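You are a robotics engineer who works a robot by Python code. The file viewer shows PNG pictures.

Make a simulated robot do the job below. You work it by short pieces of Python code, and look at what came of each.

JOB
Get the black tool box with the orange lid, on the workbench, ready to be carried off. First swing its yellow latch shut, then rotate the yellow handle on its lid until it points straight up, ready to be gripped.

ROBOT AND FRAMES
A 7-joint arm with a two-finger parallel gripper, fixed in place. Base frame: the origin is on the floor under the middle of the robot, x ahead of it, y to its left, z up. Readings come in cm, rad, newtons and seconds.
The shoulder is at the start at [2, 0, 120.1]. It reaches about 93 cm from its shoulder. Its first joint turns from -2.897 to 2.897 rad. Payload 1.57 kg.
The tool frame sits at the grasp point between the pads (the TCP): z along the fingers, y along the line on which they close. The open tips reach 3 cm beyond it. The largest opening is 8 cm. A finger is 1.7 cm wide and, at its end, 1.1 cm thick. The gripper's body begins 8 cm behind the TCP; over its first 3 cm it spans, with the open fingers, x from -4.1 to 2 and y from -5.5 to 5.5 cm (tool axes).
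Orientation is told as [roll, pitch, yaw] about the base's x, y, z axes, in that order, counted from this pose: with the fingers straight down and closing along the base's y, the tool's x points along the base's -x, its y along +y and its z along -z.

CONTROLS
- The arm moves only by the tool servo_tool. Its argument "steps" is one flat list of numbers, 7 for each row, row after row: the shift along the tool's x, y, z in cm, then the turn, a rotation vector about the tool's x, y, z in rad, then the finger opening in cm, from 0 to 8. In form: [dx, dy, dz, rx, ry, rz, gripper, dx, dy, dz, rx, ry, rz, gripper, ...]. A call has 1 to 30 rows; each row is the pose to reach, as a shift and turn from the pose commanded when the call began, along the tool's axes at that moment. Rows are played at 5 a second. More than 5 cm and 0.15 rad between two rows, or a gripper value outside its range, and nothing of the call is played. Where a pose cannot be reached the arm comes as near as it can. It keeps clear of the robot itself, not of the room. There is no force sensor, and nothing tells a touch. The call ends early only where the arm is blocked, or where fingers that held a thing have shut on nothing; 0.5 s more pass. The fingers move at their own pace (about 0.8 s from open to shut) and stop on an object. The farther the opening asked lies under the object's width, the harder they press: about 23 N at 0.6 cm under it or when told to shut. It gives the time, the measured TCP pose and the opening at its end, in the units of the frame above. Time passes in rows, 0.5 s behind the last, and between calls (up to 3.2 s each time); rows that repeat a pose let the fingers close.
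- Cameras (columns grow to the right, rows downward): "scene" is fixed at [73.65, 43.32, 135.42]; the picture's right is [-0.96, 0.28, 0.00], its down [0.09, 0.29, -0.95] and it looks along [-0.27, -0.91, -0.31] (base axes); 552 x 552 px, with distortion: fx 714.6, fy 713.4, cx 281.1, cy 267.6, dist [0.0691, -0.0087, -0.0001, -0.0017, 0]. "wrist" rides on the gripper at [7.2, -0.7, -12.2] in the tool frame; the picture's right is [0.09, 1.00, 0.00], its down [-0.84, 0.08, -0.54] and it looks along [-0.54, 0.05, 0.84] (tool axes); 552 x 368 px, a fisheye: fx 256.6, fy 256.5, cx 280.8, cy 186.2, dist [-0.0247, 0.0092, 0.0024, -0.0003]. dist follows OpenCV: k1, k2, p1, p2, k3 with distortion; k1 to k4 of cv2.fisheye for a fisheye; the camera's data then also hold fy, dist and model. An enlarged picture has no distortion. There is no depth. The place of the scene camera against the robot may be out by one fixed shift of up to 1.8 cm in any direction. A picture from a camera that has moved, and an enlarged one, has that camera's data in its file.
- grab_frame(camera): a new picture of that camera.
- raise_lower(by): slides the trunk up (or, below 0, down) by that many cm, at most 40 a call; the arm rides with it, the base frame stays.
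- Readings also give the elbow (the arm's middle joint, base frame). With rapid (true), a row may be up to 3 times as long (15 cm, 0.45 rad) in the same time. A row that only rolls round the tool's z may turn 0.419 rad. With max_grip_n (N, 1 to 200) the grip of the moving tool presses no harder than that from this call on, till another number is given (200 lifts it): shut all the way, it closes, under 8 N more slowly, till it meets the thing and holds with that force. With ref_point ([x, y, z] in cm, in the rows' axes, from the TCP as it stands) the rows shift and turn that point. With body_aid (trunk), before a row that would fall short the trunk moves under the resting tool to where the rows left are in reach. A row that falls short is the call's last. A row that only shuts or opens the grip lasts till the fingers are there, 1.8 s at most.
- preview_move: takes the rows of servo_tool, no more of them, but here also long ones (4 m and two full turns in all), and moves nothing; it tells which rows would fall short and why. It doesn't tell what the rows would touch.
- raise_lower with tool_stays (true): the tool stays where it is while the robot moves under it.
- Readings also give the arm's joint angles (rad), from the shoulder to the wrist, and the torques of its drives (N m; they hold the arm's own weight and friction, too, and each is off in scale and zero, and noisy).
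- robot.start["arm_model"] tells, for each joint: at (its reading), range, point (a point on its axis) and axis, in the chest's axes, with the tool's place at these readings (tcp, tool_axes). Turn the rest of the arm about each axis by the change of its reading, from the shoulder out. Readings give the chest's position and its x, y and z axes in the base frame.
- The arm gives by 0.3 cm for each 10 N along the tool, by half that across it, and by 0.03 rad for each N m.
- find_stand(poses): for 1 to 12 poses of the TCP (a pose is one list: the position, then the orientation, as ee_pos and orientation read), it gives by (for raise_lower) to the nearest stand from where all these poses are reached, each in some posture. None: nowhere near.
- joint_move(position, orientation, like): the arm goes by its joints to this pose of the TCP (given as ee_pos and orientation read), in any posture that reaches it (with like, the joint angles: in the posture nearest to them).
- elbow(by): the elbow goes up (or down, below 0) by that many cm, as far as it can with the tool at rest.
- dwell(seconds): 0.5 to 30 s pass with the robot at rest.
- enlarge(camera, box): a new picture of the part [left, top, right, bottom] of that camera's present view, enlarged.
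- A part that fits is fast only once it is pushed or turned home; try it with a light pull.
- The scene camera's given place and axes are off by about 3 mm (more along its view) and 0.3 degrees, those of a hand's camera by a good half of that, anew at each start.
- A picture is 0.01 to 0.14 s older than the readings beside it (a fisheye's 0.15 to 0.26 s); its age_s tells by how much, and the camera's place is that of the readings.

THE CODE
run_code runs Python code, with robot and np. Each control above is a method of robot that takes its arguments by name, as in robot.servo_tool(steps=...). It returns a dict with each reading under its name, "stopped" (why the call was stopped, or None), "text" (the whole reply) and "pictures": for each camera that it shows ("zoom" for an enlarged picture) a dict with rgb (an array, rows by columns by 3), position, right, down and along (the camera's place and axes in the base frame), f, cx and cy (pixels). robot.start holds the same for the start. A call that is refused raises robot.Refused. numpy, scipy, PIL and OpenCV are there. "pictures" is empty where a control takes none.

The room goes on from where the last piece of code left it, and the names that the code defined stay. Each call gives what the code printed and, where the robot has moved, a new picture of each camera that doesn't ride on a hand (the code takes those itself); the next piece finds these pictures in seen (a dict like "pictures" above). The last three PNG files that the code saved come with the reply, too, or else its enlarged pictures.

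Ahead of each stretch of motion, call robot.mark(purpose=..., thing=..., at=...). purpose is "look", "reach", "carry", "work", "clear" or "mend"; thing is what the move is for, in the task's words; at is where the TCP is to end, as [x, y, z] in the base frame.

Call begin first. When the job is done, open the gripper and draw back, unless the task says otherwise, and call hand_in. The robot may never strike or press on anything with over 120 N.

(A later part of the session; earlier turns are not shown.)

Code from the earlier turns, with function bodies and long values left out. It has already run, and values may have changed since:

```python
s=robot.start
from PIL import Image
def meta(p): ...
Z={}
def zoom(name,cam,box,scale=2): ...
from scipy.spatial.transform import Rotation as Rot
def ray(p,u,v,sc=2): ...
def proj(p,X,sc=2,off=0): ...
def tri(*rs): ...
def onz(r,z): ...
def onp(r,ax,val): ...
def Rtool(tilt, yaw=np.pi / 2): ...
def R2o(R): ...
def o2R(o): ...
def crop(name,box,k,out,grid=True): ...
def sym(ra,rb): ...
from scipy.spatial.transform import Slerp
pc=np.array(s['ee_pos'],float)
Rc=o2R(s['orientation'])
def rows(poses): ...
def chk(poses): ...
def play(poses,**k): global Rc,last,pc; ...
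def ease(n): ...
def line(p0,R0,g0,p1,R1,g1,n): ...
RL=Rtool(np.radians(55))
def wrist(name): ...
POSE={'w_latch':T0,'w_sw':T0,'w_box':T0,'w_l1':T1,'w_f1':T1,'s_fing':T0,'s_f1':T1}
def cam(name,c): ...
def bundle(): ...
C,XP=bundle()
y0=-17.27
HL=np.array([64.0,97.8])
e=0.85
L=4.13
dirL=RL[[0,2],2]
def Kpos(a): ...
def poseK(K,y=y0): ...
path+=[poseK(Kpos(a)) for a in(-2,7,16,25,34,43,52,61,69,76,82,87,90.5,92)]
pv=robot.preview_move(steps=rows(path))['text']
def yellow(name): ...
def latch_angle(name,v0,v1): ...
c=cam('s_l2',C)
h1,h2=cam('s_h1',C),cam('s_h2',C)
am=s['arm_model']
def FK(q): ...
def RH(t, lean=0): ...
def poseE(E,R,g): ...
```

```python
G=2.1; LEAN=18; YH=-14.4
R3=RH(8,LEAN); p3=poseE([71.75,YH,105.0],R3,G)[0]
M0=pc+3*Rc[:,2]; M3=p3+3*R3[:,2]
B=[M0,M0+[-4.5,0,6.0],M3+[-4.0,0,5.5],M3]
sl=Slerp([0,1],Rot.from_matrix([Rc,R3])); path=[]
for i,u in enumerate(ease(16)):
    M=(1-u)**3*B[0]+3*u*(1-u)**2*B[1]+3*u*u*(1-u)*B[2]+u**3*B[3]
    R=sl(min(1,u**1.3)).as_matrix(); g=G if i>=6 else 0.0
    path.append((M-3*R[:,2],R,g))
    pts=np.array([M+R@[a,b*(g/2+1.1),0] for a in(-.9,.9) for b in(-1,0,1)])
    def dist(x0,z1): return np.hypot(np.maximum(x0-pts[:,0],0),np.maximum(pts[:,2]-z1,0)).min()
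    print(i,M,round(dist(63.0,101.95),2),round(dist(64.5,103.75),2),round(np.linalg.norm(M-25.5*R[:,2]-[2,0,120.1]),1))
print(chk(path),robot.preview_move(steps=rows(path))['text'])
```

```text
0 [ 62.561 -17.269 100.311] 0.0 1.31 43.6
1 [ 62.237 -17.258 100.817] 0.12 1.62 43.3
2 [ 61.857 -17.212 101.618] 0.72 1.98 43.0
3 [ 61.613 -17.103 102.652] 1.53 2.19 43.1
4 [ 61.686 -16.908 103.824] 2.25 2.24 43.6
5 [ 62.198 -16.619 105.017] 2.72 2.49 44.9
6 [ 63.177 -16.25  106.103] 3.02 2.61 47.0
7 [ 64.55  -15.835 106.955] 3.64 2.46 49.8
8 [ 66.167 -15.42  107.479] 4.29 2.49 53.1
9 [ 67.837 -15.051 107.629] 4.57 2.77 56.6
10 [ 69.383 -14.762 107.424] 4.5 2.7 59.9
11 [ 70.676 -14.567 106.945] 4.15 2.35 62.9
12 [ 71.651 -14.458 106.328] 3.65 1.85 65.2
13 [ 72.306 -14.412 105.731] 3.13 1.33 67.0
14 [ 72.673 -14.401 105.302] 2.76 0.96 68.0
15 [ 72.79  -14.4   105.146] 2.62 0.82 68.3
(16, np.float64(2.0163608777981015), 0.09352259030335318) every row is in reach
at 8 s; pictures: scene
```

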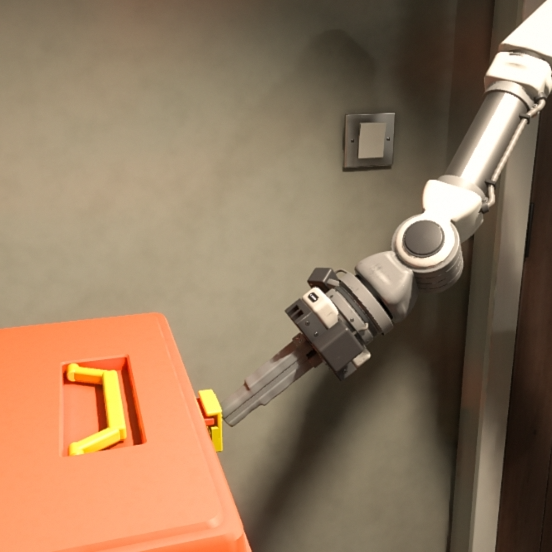

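```python
R3=RH(8.5,LEAN); p3=poseE([71.7,YH,105.1],R3,G)[0]; M3=p3+3*R3[:,2]
B=[M0,M0+[-5.0,0,5.2],M3+[-4.0,0,5.5],M3]
sl=Slerp([0,1],Rot.from_matrix([Rc,R3])); path=[]
for i,u in enumerate(ease(16)):
    M=(1-u)**3*B[0]+3*u*(1-u)**2*B[1]+3*u*u*(1-u)*B[2]+u**3*B[3]
    R=sl(min(1,u**1.3)).as_matrix(); g=G if i>=6 else 0.0
    path.append((M-3*R[:,2],R,g))
robot.mark(purpose='reach',thing='yellow handle',at=[float(x) for x in p3])
play(path)
T3=(np.array(last['ee_pos']),o2R(last['orientation']),last['width'])
zoom('s_h3','scene',[75,370,167,462]); wrist('w3'); zoom('w_h3','wrist',[215,85,345,215]); POSE['w_h3']=POSE['w3']=T3
```

```text
t: 12.1
ee_pos: [72.15, -13.34, 107.94]
orientation: [-0.153, 0.313, 1.521]
width: 2.09
joint angles: [-0.117, 1.159, -0.667, 0.707, 0.333, 1.185, -1.772]
joint torques: [0.13, -23.06, -3.33, -4.75, -0.2, -0.38, -0.04]
elbow: [36.3, 1.81, 132.01]
joints allow a turn about the tool's z of: [4.887, -1.396]
trunk travel left (down, up): [-38.1, 9.9]
chest position: [-0.11, 0.02, 120.12]
chest axes: [[1.0, 0.0, 0.0001], [0.0, 1.0, 0.0], [-0.0001, 0.0, 1.0]]
cmd [ 72.317 -13.473 108.077] [-0.156  0.311  1.523] err [-0.167  0.133 -0.137] stopped None
s_h3 6.03 times; it has an f, cx and cy of its own {'position': array([ 73.65,  43.32, 135.42]), 'right': array([-0.96 ,  0.281,  0.   ]), 'down': array([ 0.086,  0.294, -0.952]), 'along': array([-0.267, -0.914, -0.306]), 'f': 4307.8, 'cx': 1232.9, 'cy': -613.5, 'age_s': 0.044} (552, 552, 3)
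w_h3 3.91 times; it has an f, cx and cy of its own {'position': array([ 70.94, -16.53, 121.79]), 'right': array([-0.989, -0.087, -0.118]), 'down': array([-0.114,  0.964,  0.241]), 'along': array([ 0.092,  0.252, -0.963]), 'f': 1002.6, 'cx': 279.5, 'cy': 432.9, 'age_s': 0.244} (552, 552, 3)
at 12 s; pictures: scene, s_h3.png, w3.png, w_h3.png
```

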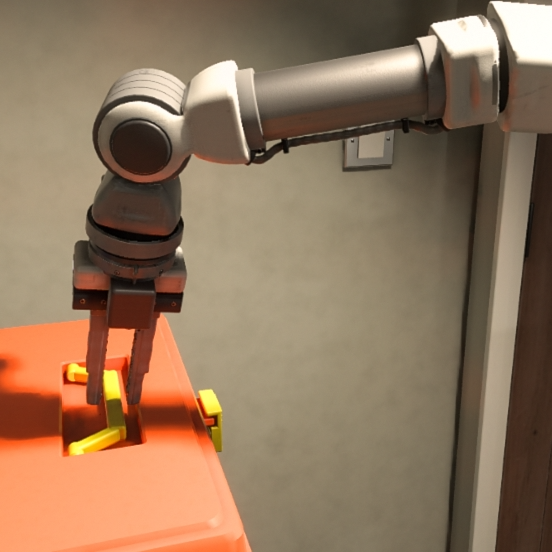

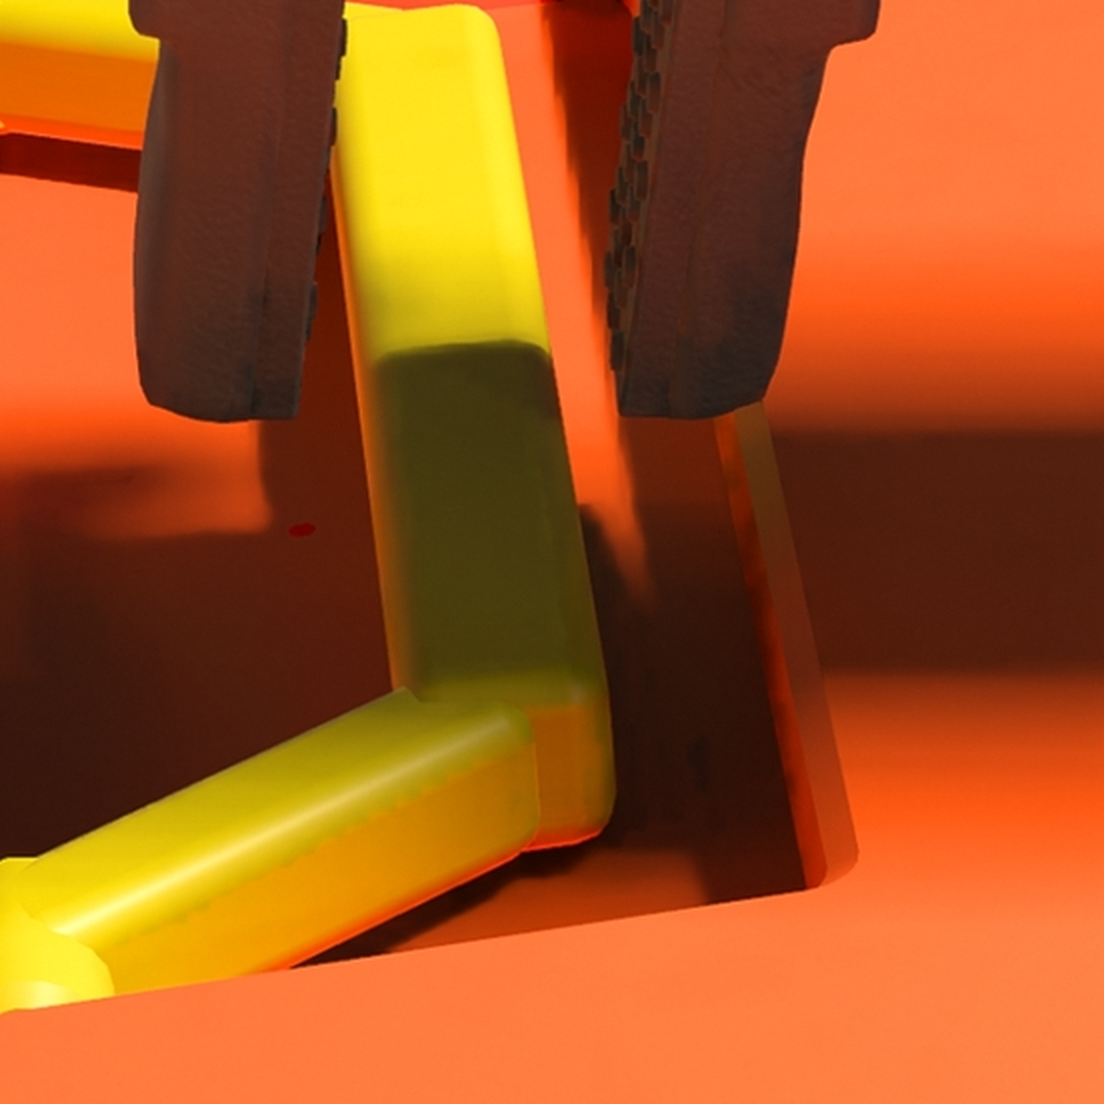

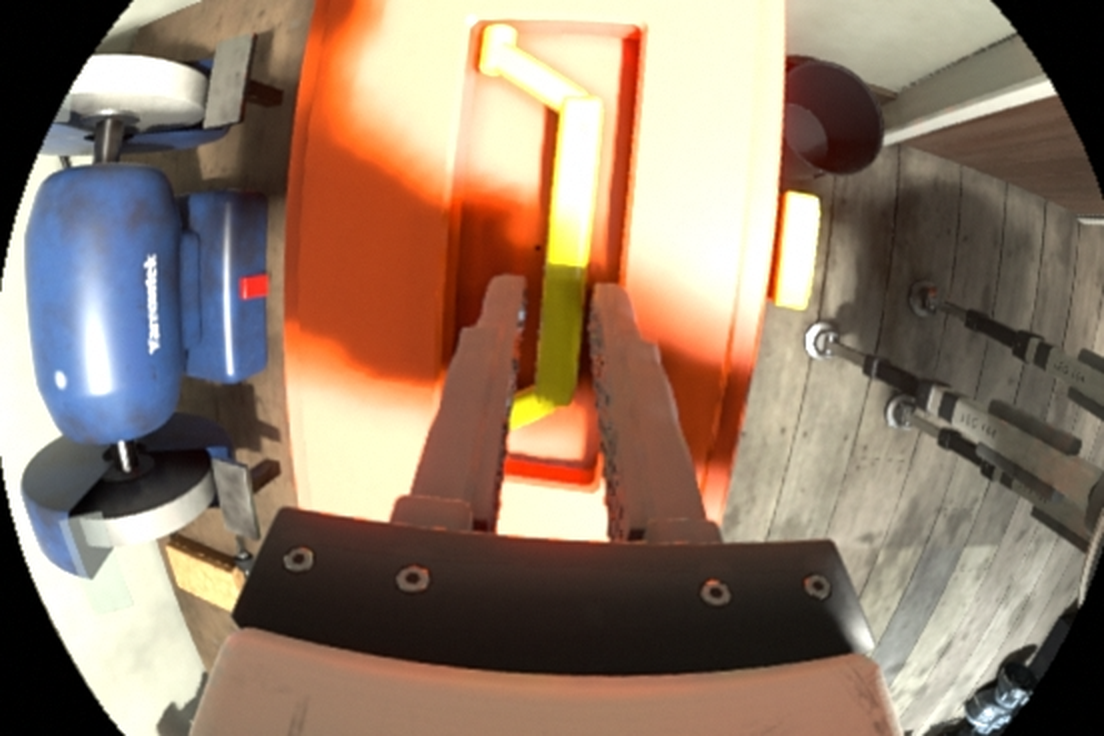

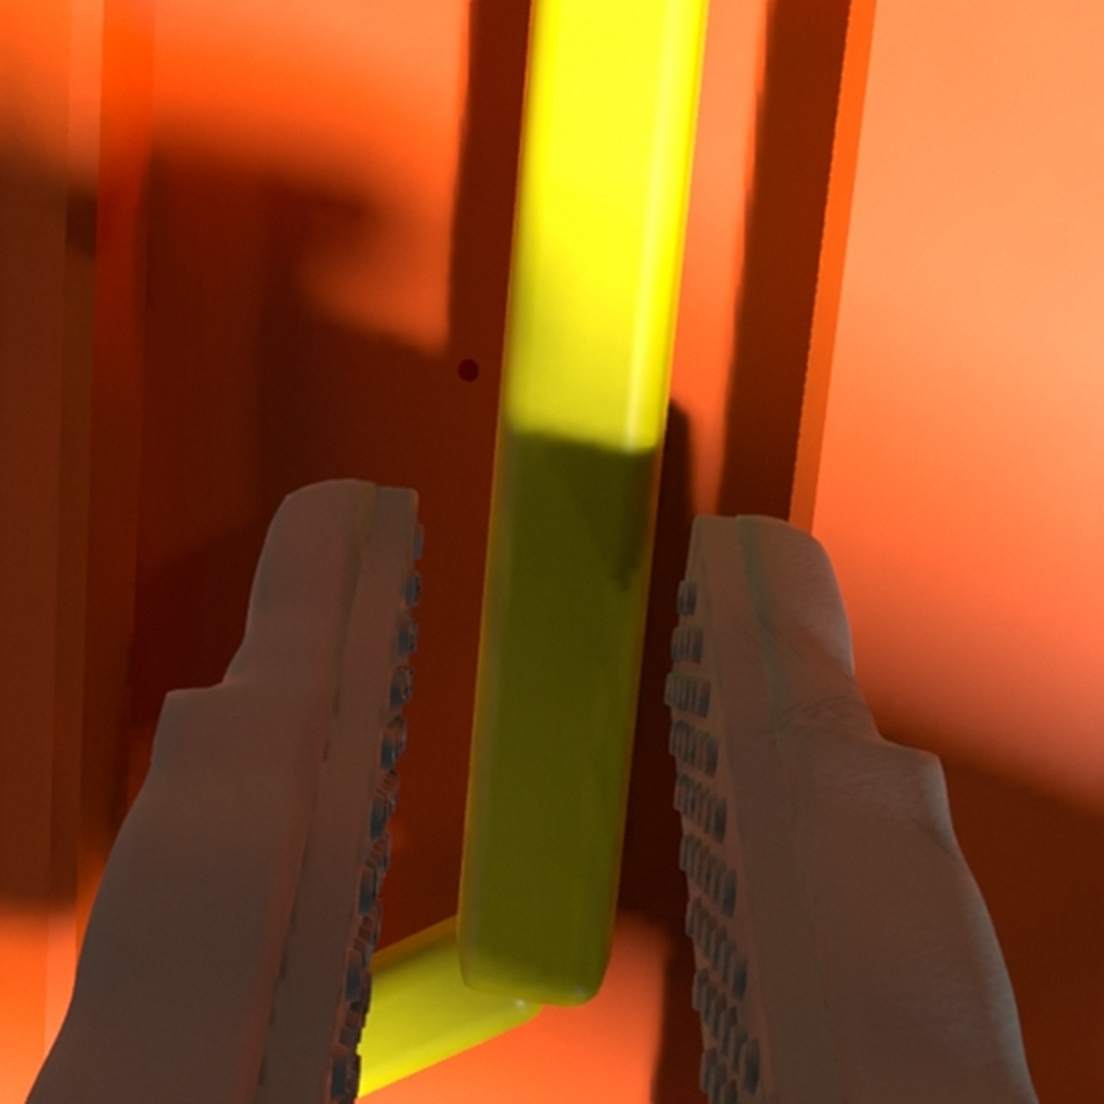

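```python
cs,cw=cam('s_h3',C),cam('w_h3',C); p,R,g=T3
print('dot',tri(ray(cs,302,530),ray(cw,468,371)))
for n,q in dict(front_near=(-.89,g/2,3),rear_near=(-.89,-g/2,3),front_far=(.89,g/2,3),rear_far=(.89,-g/2,3),front_out=(0,g/2+1.08,3)).items():
    X=p+R@q; print(n,X,proj(cs,X),proj(cw,X))
yn=(p+R@[-.89,g/2,3])[1]
print('front pad corner',onp(ray(cs,620,415),1,yn),'nub',onp(ray(cs,612,350),1,yn),'rear',onp(ray(cs,298,418),1,yn))
for uv in[(764,401),(777,365),(790,290),(800,200),(805,140),(826,55)]: 
    X=onp(ray(cs,*uv),1,yn-0.6); print('outer',X)
print('bar front scene',onz(ray(cs,579,520),103.4),onz(ray(cs,604,670),103.4),onz(ray(cs,531,230),103.4),'rear',onz(ray(cs,375,540),103.4))
print('chamfer top scene',onz(ray(cs,805,600),103.74),'bottom',onz(ray(cs,762,620),103.54))
print('bar wrist',onz(ray(cw,640,680),103.4),onz(ray(cw,478,660),103.4),onz(ray(cw,700,100),103.4),onz(ray(cw,522,100),103.4))
print('chamfer wrist',onz(ray(cw,818,480),103.74),onz(ray(cw,795,480),103.54),onz(ray(cw,870,60),103.74))
print('bar end',onz(ray(cw,560,1004),103.5))
zoom('w_h3b','wrist',[225,0,335,75]); POSE['w_h3b']=T3
```

```text
dot (array([ 73.82 , -15.975, 102.821]), [array([-0.003,  0.   , -0.   ]), array([ 0.003, -0.   ,  0.   ])])
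front_near [ 71.569 -13.426 104.694] [623.655 423.465] [669.148 700.756]
rear_near [ 73.637 -13.431 104.997] [323.81  424.499] [425.936 680.16 ]
front_far [ 71.485 -15.118 105.242] [610.542 246.925] [696.462 507.408]
rear_far [ 73.553 -15.123 105.545] [317.298 246.111] [438.912 484.307]
front_out [ 70.459 -14.27  104.811] [767.852 334.157] [810.445 618.02 ]
front pad corner [ 71.594 -13.426 104.765] nub [ 71.617 -13.426 105.286] rear [ 73.813 -13.426 105.077]
outer [ 70.537 -14.026 104.406]
outer [ 70.428 -14.026 104.681]
outer [ 70.302 -14.026 105.268]
outer [ 70.19  -14.026 105.973]
outer [ 70.128 -14.026 106.443]
outer [ 69.943 -14.026 107.092]
bar front scene [ 71.883 -14.485 103.4  ] [ 71.889 -12.266 103.4  ] [ 71.868 -19.223 103.4  ] rear [ 73.33  -14.601 103.4  ]
chamfer top scene [ 70.467 -12.249 103.74 ] bottom [ 70.764 -12.409 103.54 ]
bar wrist [ 71.916 -13.369 103.4  ] [ 73.435 -13.395 103.4  ] [ 71.896 -18.419 103.4  ] [ 73.434 -18.304 103.4  ]
chamfer wrist [ 70.516 -15.345 103.74 ] [ 70.714 -15.315 103.54 ] [ 70.5   -18.797 103.74 ]
bar end [ 72.367 -10.184 103.5  ]
w_h3b 3.95 times; it has an f, cx and cy of its own {'position': array([ 70.94, -16.53, 121.79]), 'right': array([-0.989, -0.087, -0.118]), 'down': array([-0.114,  0.964,  0.241]), 'along': array([ 0.092,  0.252, -0.963]), 'f': 1014.0, 'cx': 280.0, 'cy': 978.9, 'age_s': 0.244} (552, 552, 3)
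at 12 s; pictures: w_h3b.png
```

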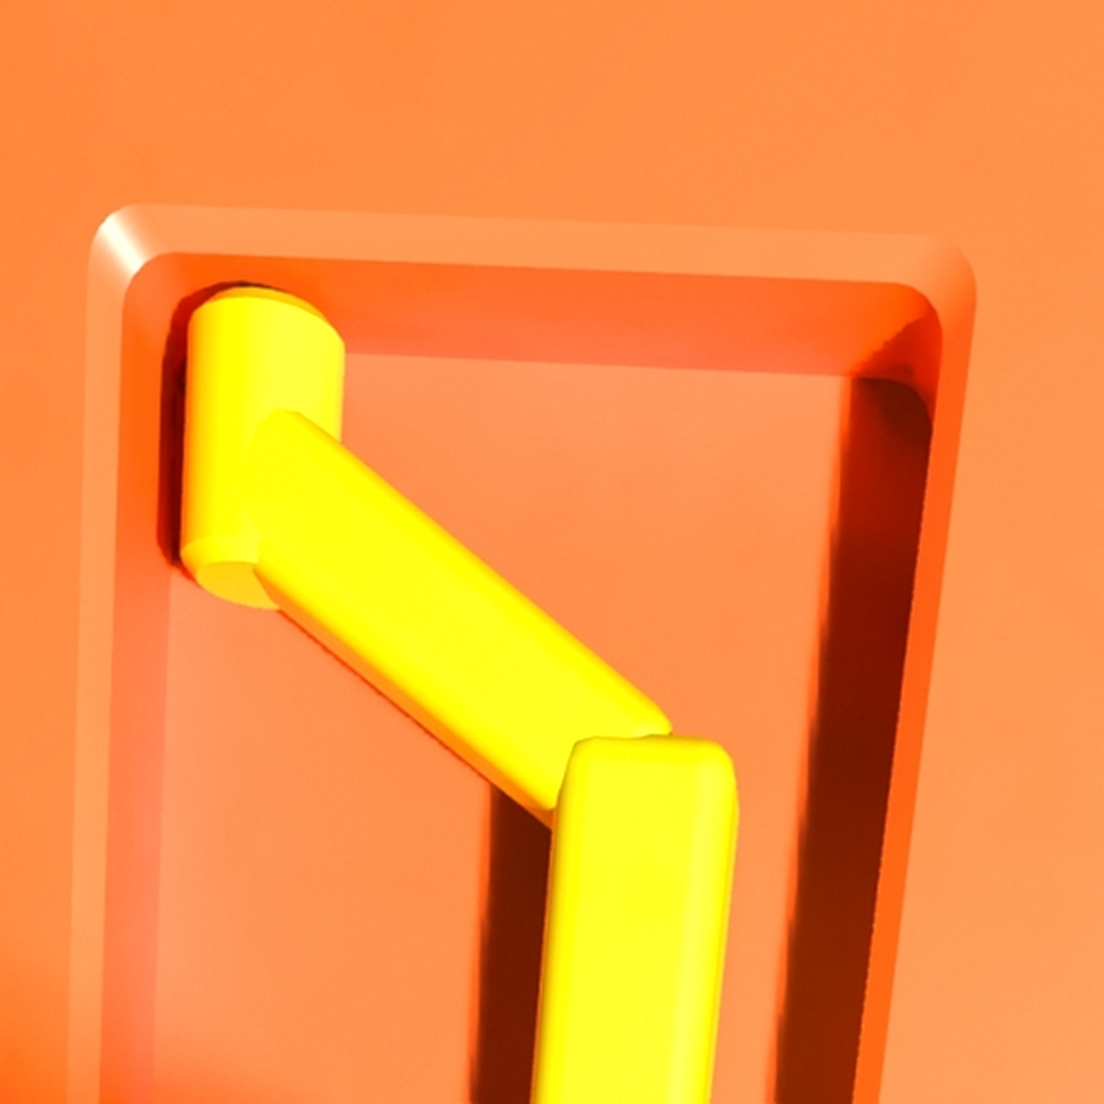

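```python
cb=cam('w_h3b',C)
print('corner rear',tri(ray(h1,112,325),ray(cb,101,216)))
print('corner front',tri(ray(h1,906,236),ray(cb,964,248)))
print('corner rear low',tri(ray(h1,138,357),ray(cb,139,265)))
print('corner front low',tri(ray(h1,884,269),ray(cb,930,297)))
print('floor corner',tri(ray(h1,890,419),ray(cb,920,392)))
print('knuckle inner top',tri(ray(h1,255,421),ray(cb,245,531)))
print('bar end top',tri(ray(h1,690,430),ray(cb,650,737)))
y0=-15.98
print('bar top',sym(ray(h1,690,433),ray(h2,700,503)))
print('knuckle top outer',sym(ray(h1,255,345),ray(h2,222,806)))
kk=sym(ray(h1,255,421),ray(h2,215,688));print('knuckle top inner',kk)
rr=sym(ray(h1,500,275),ray(h2,550,785));print('recess top',rr); zt=rr[0][2]
print('kn centre',onp(ray(h1,259,492),1,kk[0][1]+0.1),onp(ray(h1,183,492),1,kk[0][1]),onp(ray(h1,259,556),1,kk[0][1]))
print('bar ends wrist',onz(ray(cw,560,1004),zt-.15),onz(ray(cb,650,737),zt-.15))
print('bar front scene',onz(ray(cs,579,520),zt-.3),onz(ray(cs,604,670),zt-.3),'rear',onz(ray(cs,375,540),zt-.3),onz(ray(cs,375,540),zt-1.2))
print('chamfer top scene',onz(ray(cs,805,600),zt),'bottom',onz(ray(cs,762,620),zt-.2))
print('bar wrist',onz(ray(cw,640,680),zt-1.2),onz(ray(cw,478,660),zt-.3))
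print('chamfer wrist',onz(ray(cw,818,480),zt),onz(ray(cw,795,480),zt-.2))
print('bar end',[onp(ray(h2,*uv),1,-10.75) for uv in[(808,520),(817,635),(765,667),(760,520)]])
print('latch in w3',[onz(ray(cam('w3',C),*uv),101.9) for uv in[(802,192),(792,308)]])
```

```text
corner rear (array([ 76.999, -24.726, 104.369]), [array([-0.03 ,  0.005, -0.013]), array([ 0.03 , -0.005,  0.013])])
corner front (array([ 70.598, -24.761, 104.321]), [array([-0.034,  0.002, -0.001]), array([ 0.034, -0.002,  0.001])])
corner rear low (array([ 76.798, -24.542, 104.131]), [array([-0.012,  0.002, -0.005]), array([ 0.012, -0.002,  0.005])])
corner front low (array([ 70.805, -24.534, 104.146]), [array([-0.03 ,  0.002, -0.001]), array([ 0.03 , -0.002,  0.001])])
floor corner (array([ 70.822, -24.531, 102.768]), [array([-0.01 ,  0.001, -0.   ]), array([ 0.01 , -0.001,  0.   ])])
knuckle inner top (array([ 75.875, -22.776, 104.244]), [array([ 0.007, -0.001,  0.002]), array([-0.007,  0.001, -0.002])])
bar end top (array([ 72.565, -21.5  , 104.314]), [array([-0.02 ,  0.002, -0.003]), array([ 0.02 , -0.002,  0.003])])
bar top (array([ 72.551, -21.335, 104.362]), array([ 72.665, -10.625, 104.362]))
knuckle top outer (array([ 75.855, -24.182, 104.274]), array([ 75.886,  -7.778, 104.274]))
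knuckle top inner (array([ 75.881, -22.709, 104.278]), array([ 75.898,  -9.251, 104.278]))
recess top (array([ 73.874, -24.729, 104.402]), array([ 73.852,  -7.231, 104.402]))
kn centre [ 75.9   -22.609 103.7  ] [ 76.483 -22.709 103.733] [ 75.948 -22.709 103.09 ]
bar ends wrist [ 72.302 -10.437 104.252] [ 72.592 -21.521 104.252]
bar front scene [ 71.943 -13.193 104.102] [ 71.948 -11.023 104.102] rear [ 73.357 -13.306 104.102] [ 73.322 -14.968 103.202]
chamfer top scene [ 70.554 -11.065 104.402] bottom [ 70.844 -11.228 104.202]
bar wrist [ 71.928 -13.337 103.202] [ 73.333 -13.507 104.102]
chamfer wrist [ 70.526 -15.381 104.402] [ 70.717 -15.352 104.202]
bar end [array([ 71.949, -10.75 , 104.044]), array([ 71.944, -10.75 , 103.146]), array([ 72.309, -10.75 , 102.956]), array([ 72.27 , -10.75 , 104.096])]
latch in w3 [array([ 63.855, -19.549, 101.9  ]), array([ 63.722, -14.861, 101.9  ])]
at 12 s; pictures: none, as the robot has not moved
```

```python
KC=np.array([-0.89,G/2-0.06,2.93])
Kcmd=pc+Rc@KC; Kme=T3[0]+T3[1]@KC; OFF=Kcmd-Kme; print(Kcmd,Kme,OFF)
def poseC(K,t,lean,g=G):
    R=RH(t,lean); return (np.array(K,float)+OFF-R@KC,R,g)
path=[poseC([71.76,-13.2,104.68],8.0,18.7),poseC([71.86,-13.0,104.52],7.4,19.5),poseC([71.88,-12.9,104.28],7,20),poseC([71.91,-12.9,104.0],7,20),poseC([71.95,-12.9,103.72],7,20),poseC([71.98,-12.9,103.5],7,20)]
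print([round(np.linalg.norm(p-22.5*R[:,2]-[2,0,120.1]),2) for p,R,g in path])
robot.mark(purpose='reach',thing='yellow handle',at=[float(x) for x in path[-1][0]])
play(path)
T4=(np.array(last['ee_pos']),o2R(last['orientation']),last['width']); print('corner',T4[0]+T4[1]@KC)
zoom('s_h4','scene',[75,370,167,462]); zoom('w_h4','wrist',[235,100,330,195]); POSE['w_h4']=T4
```

```text
[ 71.79  -13.532 104.903] [ 71.614 -13.405 104.767] [ 0.176 -0.127  0.135]
[np.float64(68.39), np.float64(68.67), np.float64(68.81), np.float64(68.8), np.float64(68.81), np.float64(68.81)]
t: 13.8
ee_pos: [72.63, -12.72, 107.02]
orientation: [-0.125, 0.348, 1.533]
width: 2.16
joint angles: [-0.112, 1.22, -0.677, 0.611, 0.309, 1.243, -1.737]
joint torques: [0.87, -19.45, -2.16, -3.84, 0.05, -0.71, -0.02]
elbow: [37.05, 1.69, 129.84]
joints allow a turn about the tool's z of: [4.887, -1.396]
trunk travel left (down, up): [-38.1, 9.9]
chest position: [-0.15, 0.03, 120.12]
chest axes: [[1.0, 0.0, 0.0006], [0.0, 1.0, -0.0001], [-0.0006, 0.0001, 1.0]]
cmd [ 72.766 -12.861 106.791] [-0.13   0.346  1.526] err [-0.136  0.141  0.229] stopped None
corner [ 72.006 -12.893 103.868]
s_h4 6.03 times; it has an f, cx and cy of its own {'position': array([ 73.65,  43.32, 135.42]), 'right': array([-0.96 ,  0.281,  0.   ]), 'down': array([ 0.086,  0.294, -0.952]), 'along': array([-0.267, -0.914, -0.306]), 'f': 4307.8, 'cx': 1232.9, 'cy': -613.5, 'age_s': 0.034} (552, 552, 3)
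w_h4 5.51 times; it has an f, cx and cy of its own {'position': array([ 71.71, -15.42, 120.85]), 'right': array([-0.993, -0.089, -0.083]), 'down': array([-0.105,  0.972,  0.21 ]), 'along': array([ 0.062,  0.218, -0.974]), 'f': 1412.6, 'cx': 265.6, 'cy': 502.3, 'age_s': 0.234} (552, 552, 3)
at 14 s; pictures: scene, s_h4.png, w_h4.png
```

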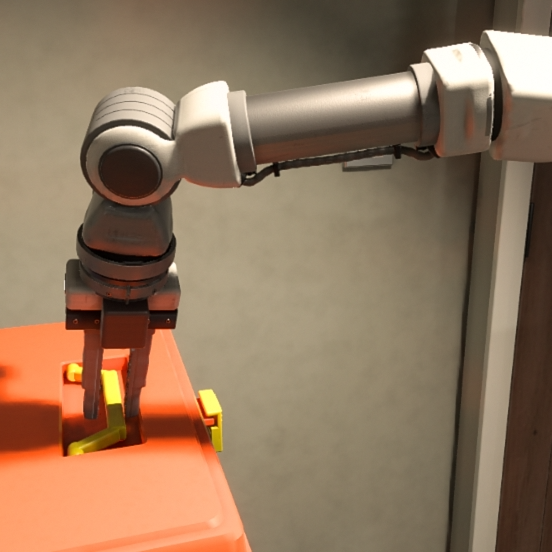

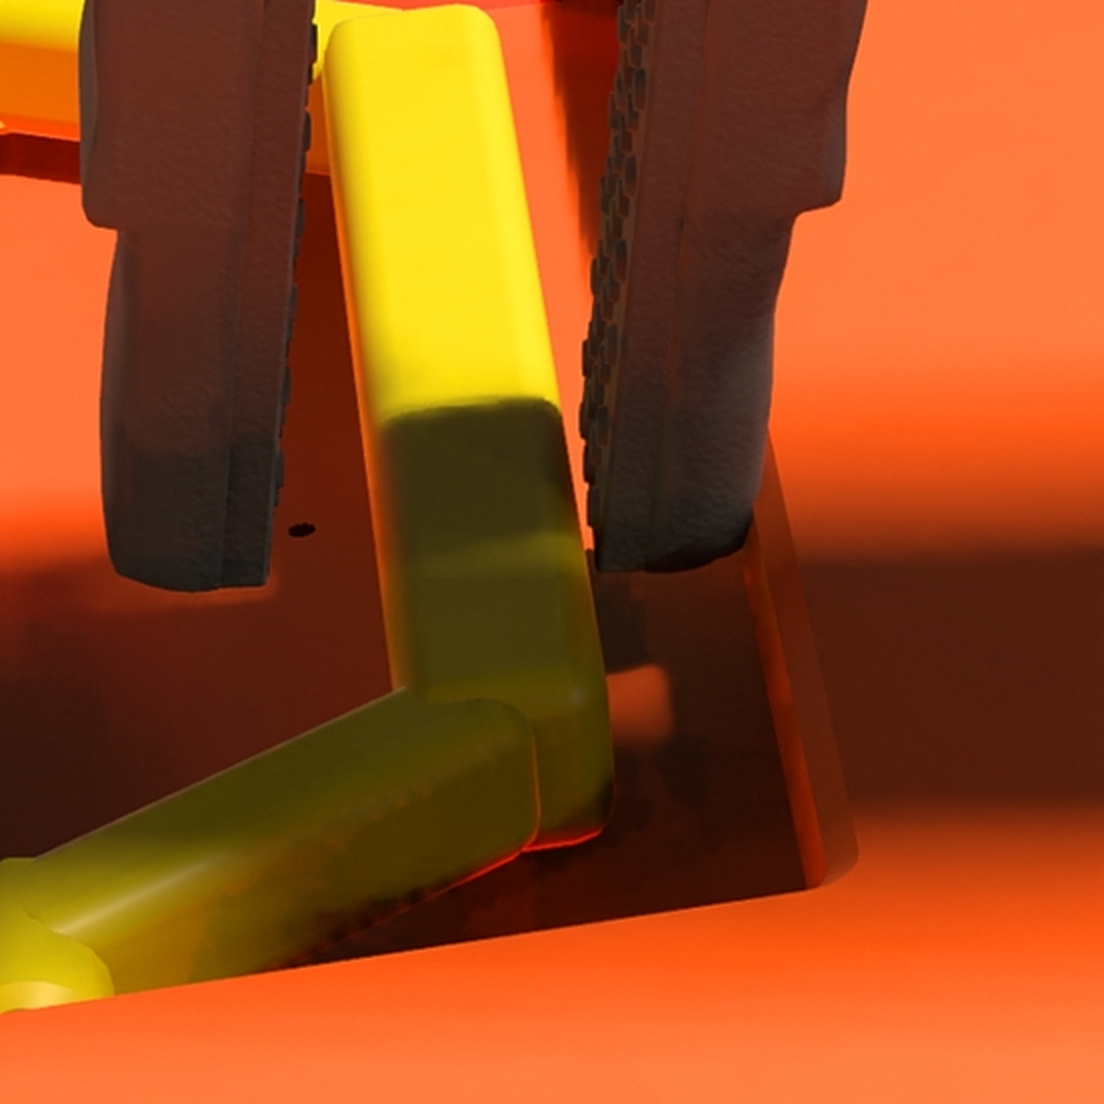

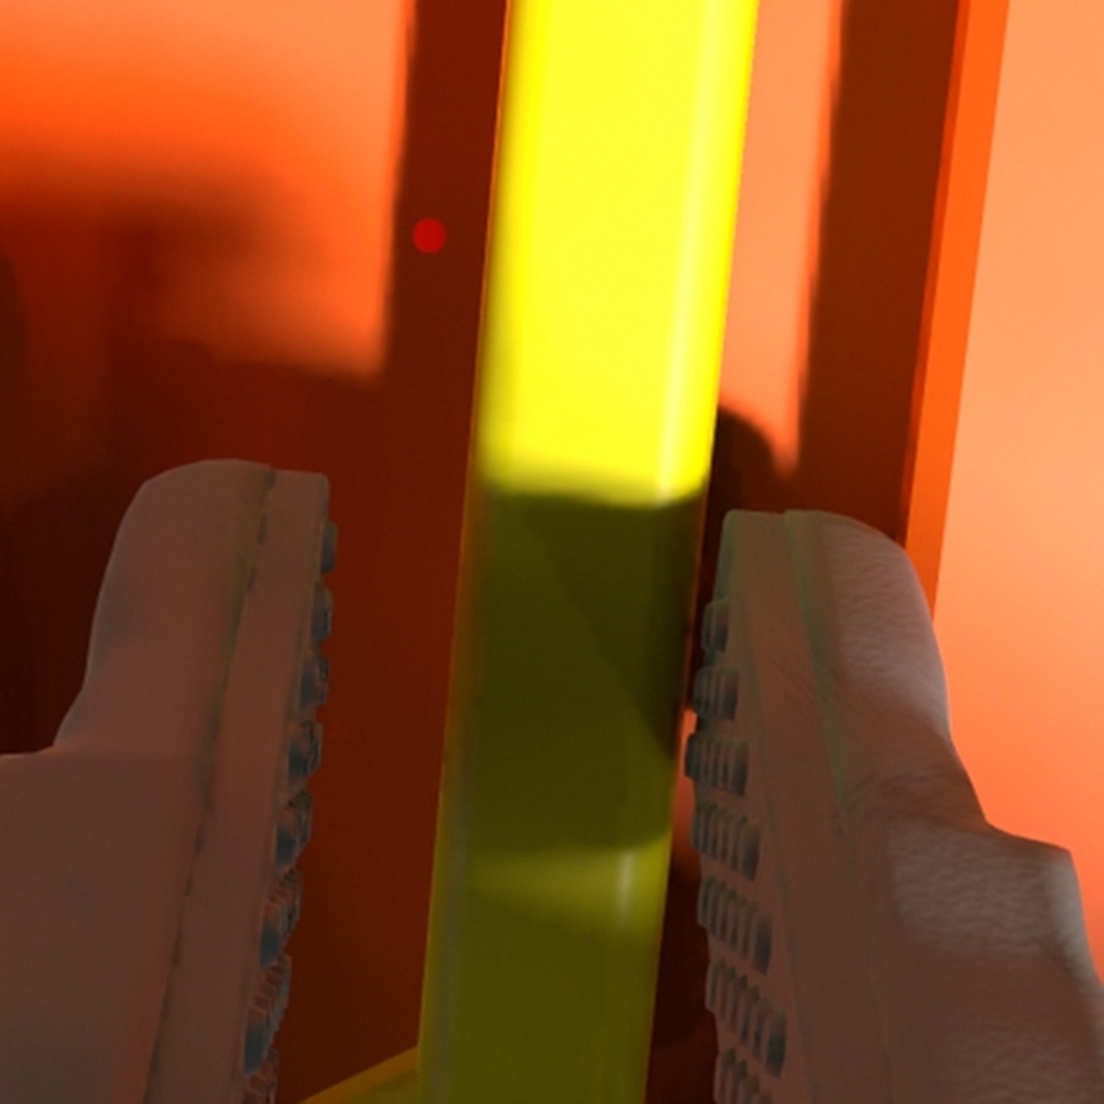

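```python
cs,cw=cam('s_h4',C),cam('w_h4',C); p,R,g=T4
print('dot',tri(ray(cs,302,530),ray(cw,430,236)))
yn=(p+R@[-.89,g/2,3])[1]
print('front pad corner',onp(ray(cs,597,570),1,yn),'rear',onp(ray(cs,267,586),1,yn),'outer',onp(ray(cs,742,548),1,yn-.15))
print('wrist far corner',onz(ray(cw,727,512),(p+R@[.89,g/2,2.93])[2]), p+R@[.89,g/2,2.93])
def show(name,box,k,out,gam=1.0):
    a=Z[name]['rgb'].astype(float)/255; im=Image.fromarray((a**gam*255).astype(np.uint8)).crop(box); im.resize((im.width*k,im.height*k),Image.BICUBIC).save(out)
show('s_h4',(230,200,450,440),5,'c.png',0.55)
```

```text
dot (array([ 73.774, -15.967, 102.817]), [array([ 0.044, -0.003,  0.005]), array([-0.044,  0.003, -0.005])])
front pad corner [ 71.856 -12.918 103.836] rear [ 74.125 -12.918 104.067] outer [ 70.826 -13.068 103.769]
wrist far corner [ 71.713 -14.531 104.464] [ 71.853 -14.566 104.464]
at 14 s; pictures: c.png
```

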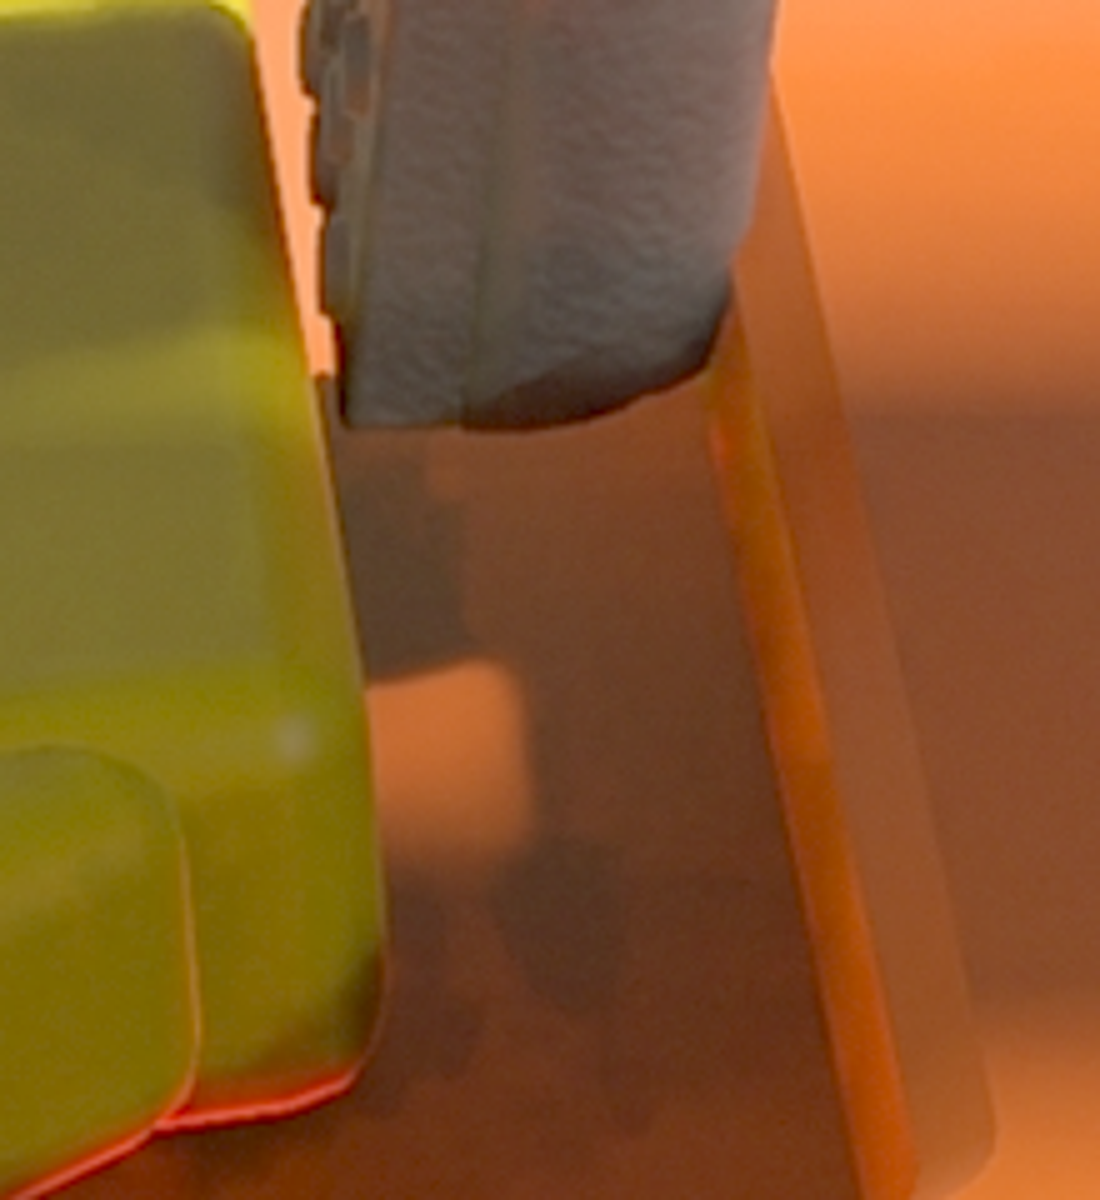

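```python
HH=np.array([75.91,103.70]); A0=2.3
def arc(phi,r=3.76):
    a=np.radians(phi+A0); x=HH[0]-r*np.cos(a); z=HH[1]+r*np.sin(a)
    t=7.2+np.degrees((x-72.15)/24)+2.5*min(1,max(phi-6,0)/40)
    return poseC([x,-12.9,z],t,20)
path=[arc(-1,3.8)]+[arc(a) for a in(2,6,11,17,23,29,34,38)]
print([round(np.linalg.norm(p-22.5*R[:,2]-[2,0,120.1]),2) for p,R,g in path])
robot.mark(purpose='work',thing='yellow handle',at=[float(x) for x in arc(90)[0]])
play(path)
T5=(np.array(last['ee_pos']),o2R(last['orientation']),last['width']); K=T5[0]+T5[1]@KC; print('corner',K,np.linalg.norm(K[[0,2]]-HH))
zoom('s_h5','scene',[55,355,165,465]); zoom('w_h5','wrist',[215,85,345,215]); POSE['w_h5']=T5
```

```text
[np.float64(68.93), np.float64(68.95), np.float64(68.98), np.float64(68.89), np.float64(68.78), np.float64(68.67), np.float64(68.56), np.float64(68.46), np.float64(68.38)]
t: 15.9
ee_pos: [73.39, -12.92, 109.46]
orientation: [-0.206, 0.342, 1.501]
width: 2.15
joint angles: [-0.129, 1.159, -0.677, 0.679, 0.309, 1.169, -1.73]
joint torques: [-0.45, -22.0, -2.85, -5.09, 0.06, -1.11, 0.02]
elbow: [36.03, 2.42, 132.03]
joints allow a turn about the tool's z of: [4.887, -1.396]
trunk travel left (down, up): [-38.1, 9.9]
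chest position: [-0.15, 0.03, 120.12]
chest axes: [[1.0, 0.0, 0.0005], [0.0, 1.0, -0.0001], [-0.0005, 0.0001, 1.0]]
cmd [ 73.588 -12.861 109.46 ] [-0.21   0.342  1.499] err [-0.198 -0.059  0.   ] stopped None
corner [ 73.008 -13.085 106.269] 3.8757481008691137
s_h5 5.04 times; it has an f, cx and cy of its own {'position': array([ 73.65,  43.32, 135.42]), 'right': array([-0.96 ,  0.281,  0.   ]), 'down': array([ 0.086,  0.294, -0.952]), 'along': array([-0.267, -0.914, -0.306]), 'f': 3601.3, 'cx': 1130.4, 'cy': -437.4, 'age_s': 0.033} (552, 552, 3)
w_h5 3.91 times; it has an f, cx and cy of its own {'position': array([ 71.44, -15.61, 123.18]), 'right': array([-0.983, -0.084, -0.163]), 'down': array([-0.117,  0.972,  0.203]), 'along': array([ 0.141,  0.219, -0.966]), 'f': 1002.6, 'cx': 279.5, 'cy': 432.9, 'age_s': 0.233} (552, 552, 3)
at 16 s; pictures: scene, s_h5.png, w_h5.png
```

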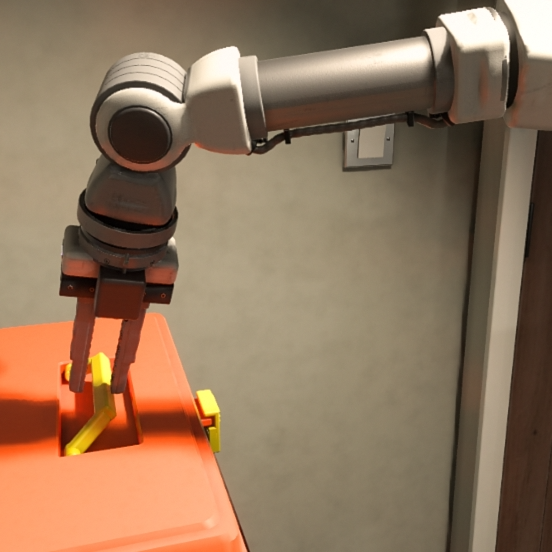

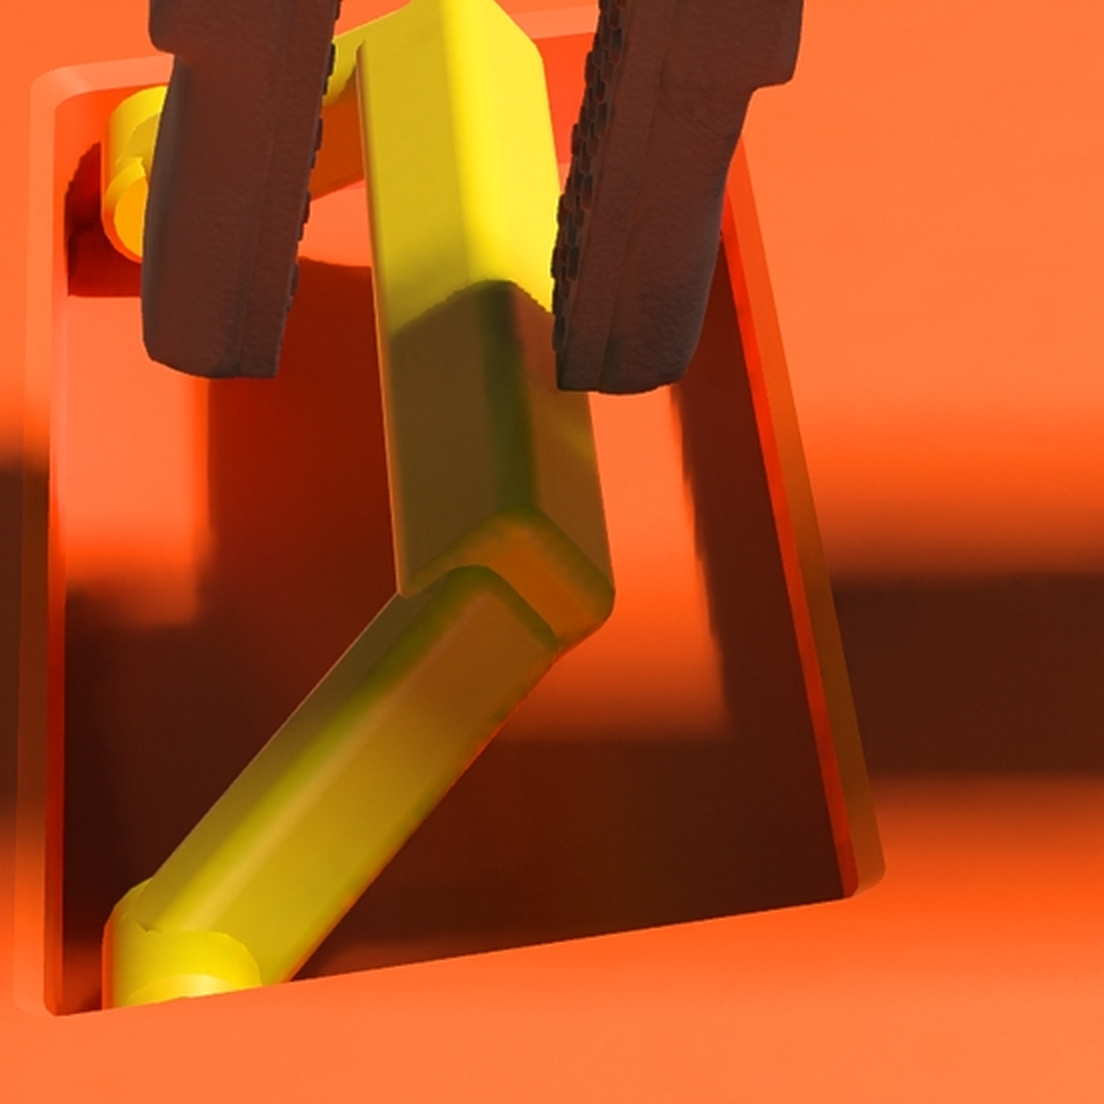

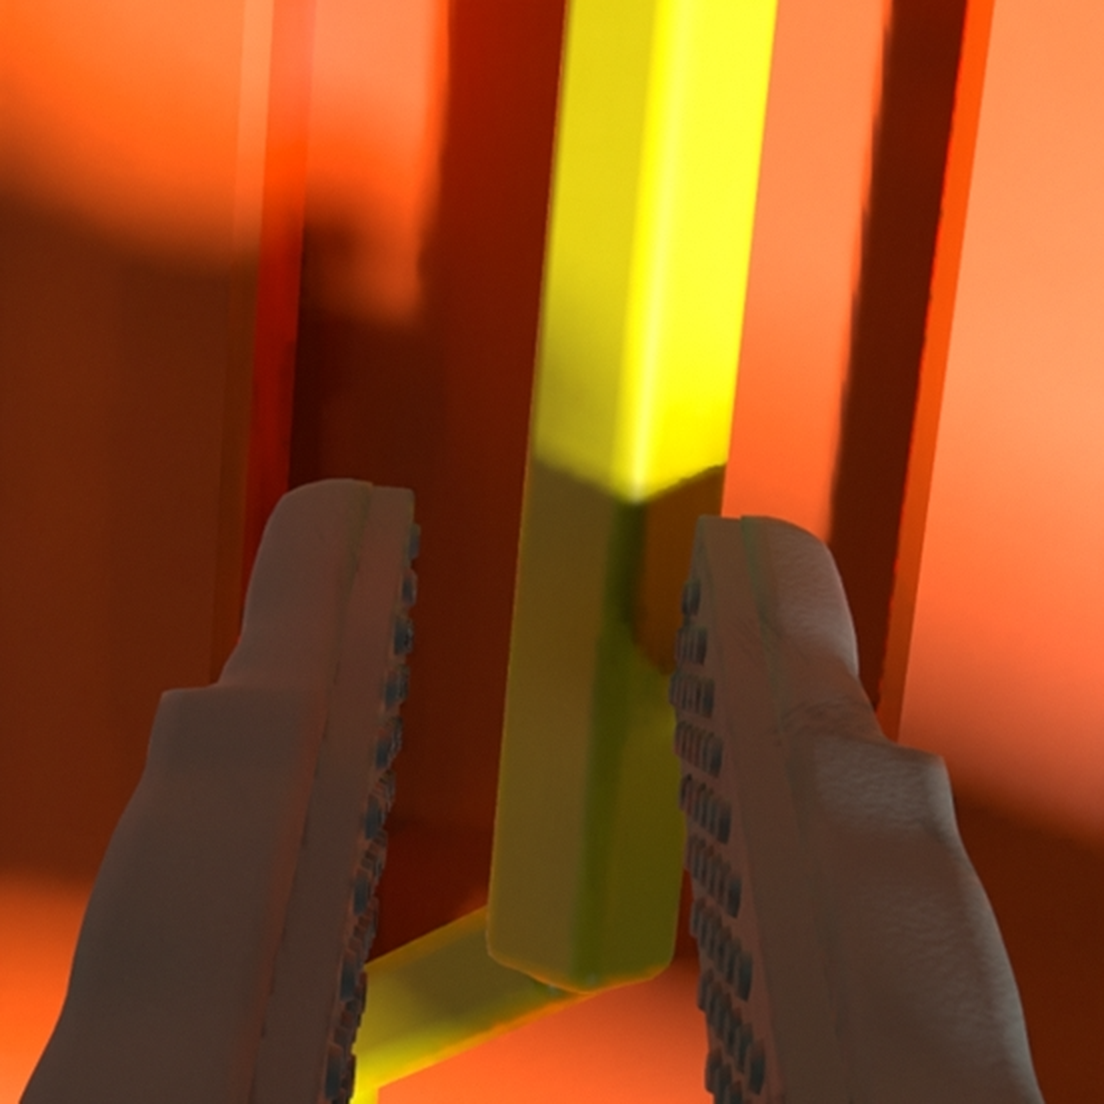

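```python
cs=cam('s_h5',C); p,R,g=T5
print('knuckle far rear edge now',onp(ray(cs,102,208),1,-22.7),'was',onp(ray(h1,183,492),1,-22.7))
print('knuckle near rear edge now',onp(ray(cs,103,985),1,-8.5),'was',onp(ray(h2,124,820),1,-8.5))
print('recess corners now',[onz(ray(cs,*uv),104.38) for uv in[(40,72),(882,884)]],'was',onz(ray(h1,112,325),104.38),onz(ray(h2,1055,695),104.38))
print('bar end corners',[onp(ray(cs,*uv),1,-10.7) for uv in[(613,598),(398,585),(527,512)]])
print('pad corner',onp(ray(cs,559,389),1,K[1]))
cw=cam('w_h5',C)
print('chamfer wrist',onz(ray(cw,940,480),104.38),onz(ray(cw,988,60),104.38))
zoom('s_l5','scene',[170,365,262,457]); latch_angle('s_l5',345,505)
```

```text
knuckle far rear edge now [ 76.665 -22.7   103.806] was [ 76.483 -22.7   103.737]
knuckle near rear edge now [ 76.766  -8.5   103.884] was [ 76.52   -8.5   103.847]
recess corners now [array([ 77.183, -24.74 , 104.38 ]), array([ 70.86 ,  -7.459, 104.38 ])] was [ 76.967 -24.667 104.38 ] [ 70.614  -7.45  104.38 ]
bar end corners [array([ 72.623, -10.7  , 105.431]), array([ 74.296, -10.7  , 105.81 ]), array([ 73.246, -10.7  , 106.308])]
pad corner [ 72.848 -13.085 106.156]
chamfer wrist [ 70.833 -15.109 104.38 ] [ 70.87  -18.678 104.38 ]
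s_l5 6.02 times; it has an f, cx and cy of its own {'position': array([ 73.65,  43.32, 135.42]), 'right': array([-0.96 ,  0.281,  0.   ]), 'down': array([ 0.086,  0.294, -0.952]), 'along': array([-0.267, -0.914, -0.306]), 'f': 4300.1, 'cx': 666.0, 'cy': -584.5, 'age_s': 0.033} (552, 552, 3)
[ 63.297 -15.15  100.702] [ 63.285 -15.15   97.94 ] lean toward box deg 0.2827894279676629
at 16 s; pictures: s_l5.png
```

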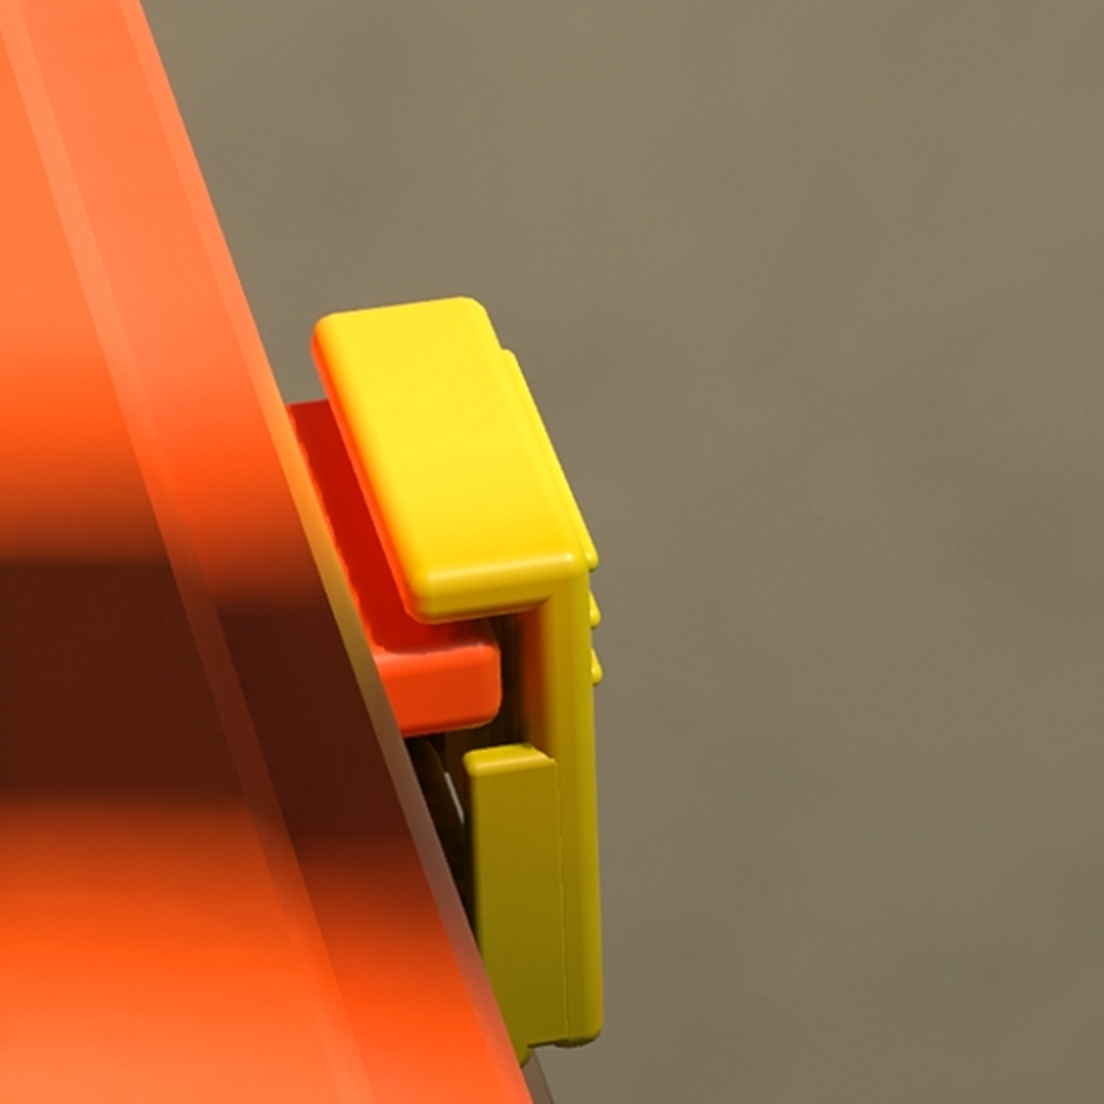

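```python
HH=np.array([76.14,103.70]); A0=2.0
def arc(phi,r):
    a=np.radians(phi+A0); x=HH[0]-r*np.cos(a); z=HH[1]+r*np.sin(a)
    t=11.35+np.degrees((x-73.04)/23)
    return poseC([x,-12.9,z],t,20)
path=[arc(a,np.interp(a,[36,50,68,88],[3.93,3.88,3.86,3.93])) for a in(39,44,50,56,62,68,74,79,83,86,88)]
print([round(np.linalg.norm(p-22.5*R[:,2]-[2,0,120.1]),2) for p,R,g in path],chk(path))
robot.mark(purpose='work',thing='yellow handle',at=[float(x) for x in path[-1][0]])
play(path)
T6=(np.array(last['ee_pos']),o2R(last['orientation']),last['width']); K=T6[0]+T6[1]@KC; print('corner',K,np.linalg.norm(K[[0,2]]-HH))
zoom('s_h6','scene',[15,335,145,465]); zoom('w_h6','wrist',[215,85,345,215]); POSE['w_h6']=T6
```

```text
[np.float64(68.38), np.float64(68.4), np.float64(68.42), np.float64(68.43), np.float64(68.44), np.float64(68.44), np.float64(68.44), np.float64(68.43), np.float64(68.42), np.float64(68.42), np.float64(68.41)] (11, np.float64(0.37633637846749585), 0.01657821201803368)
t: 18.4
ee_pos: [76.18, -12.79, 111.25]
orientation: [-0.35, 0.326, 1.449]
width: 2.07
joint angles: [-0.12, 1.152, -0.672, 0.656, 0.323, 1.068, -1.689]
joint torques: [0.0, -19.48, -1.77, -3.41, 0.27, -0.39, -0.04]
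elbow: [35.87, 2.17, 132.28]
joints allow a turn about the tool's z of: [4.887, -1.396]
trunk travel left (down, up): [-38.1, 9.9]
chest position: [-0.15, 0.02, 120.12]
chest axes: [[1.0, 0.0, 0.0005], [0.0, 1.0, 0.0001], [-0.0005, -0.0001, 1.0]]
cmd [ 76.252 -12.861 110.979] [-0.353  0.329  1.452] err [-0.072  0.071  0.271] stopped None
corner [ 76.236 -12.945 108.036] 4.3370539220783355
s_h6 4.27 times; it has an f, cx and cy of its own {'position': array([ 73.65,  43.32, 135.42]), 'right': array([-0.96 ,  0.281,  0.   ]), 'down': array([ 0.086,  0.294, -0.952]), 'along': array([-0.267, -0.914, -0.306]), 'f': 3050.3, 'cx': 1125.1, 'cy': -285.3, 'age_s': 0.049} (552, 552, 3)
w_h6 3.91 times; it has an f, cx and cy of its own {'position': array([ 72.19, -15.53, 124.52]), 'right': array([-0.952, -0.084, -0.294]), 'down': array([-0.143,  0.972,  0.188]), 'along': array([ 0.27 ,  0.221, -0.937]), 'f': 1002.6, 'cx': 279.5, 'cy': 432.9, 'age_s': 0.249} (552, 552, 3)
at 18 s; pictures: scene, s_h6.png, w_h6.png
```

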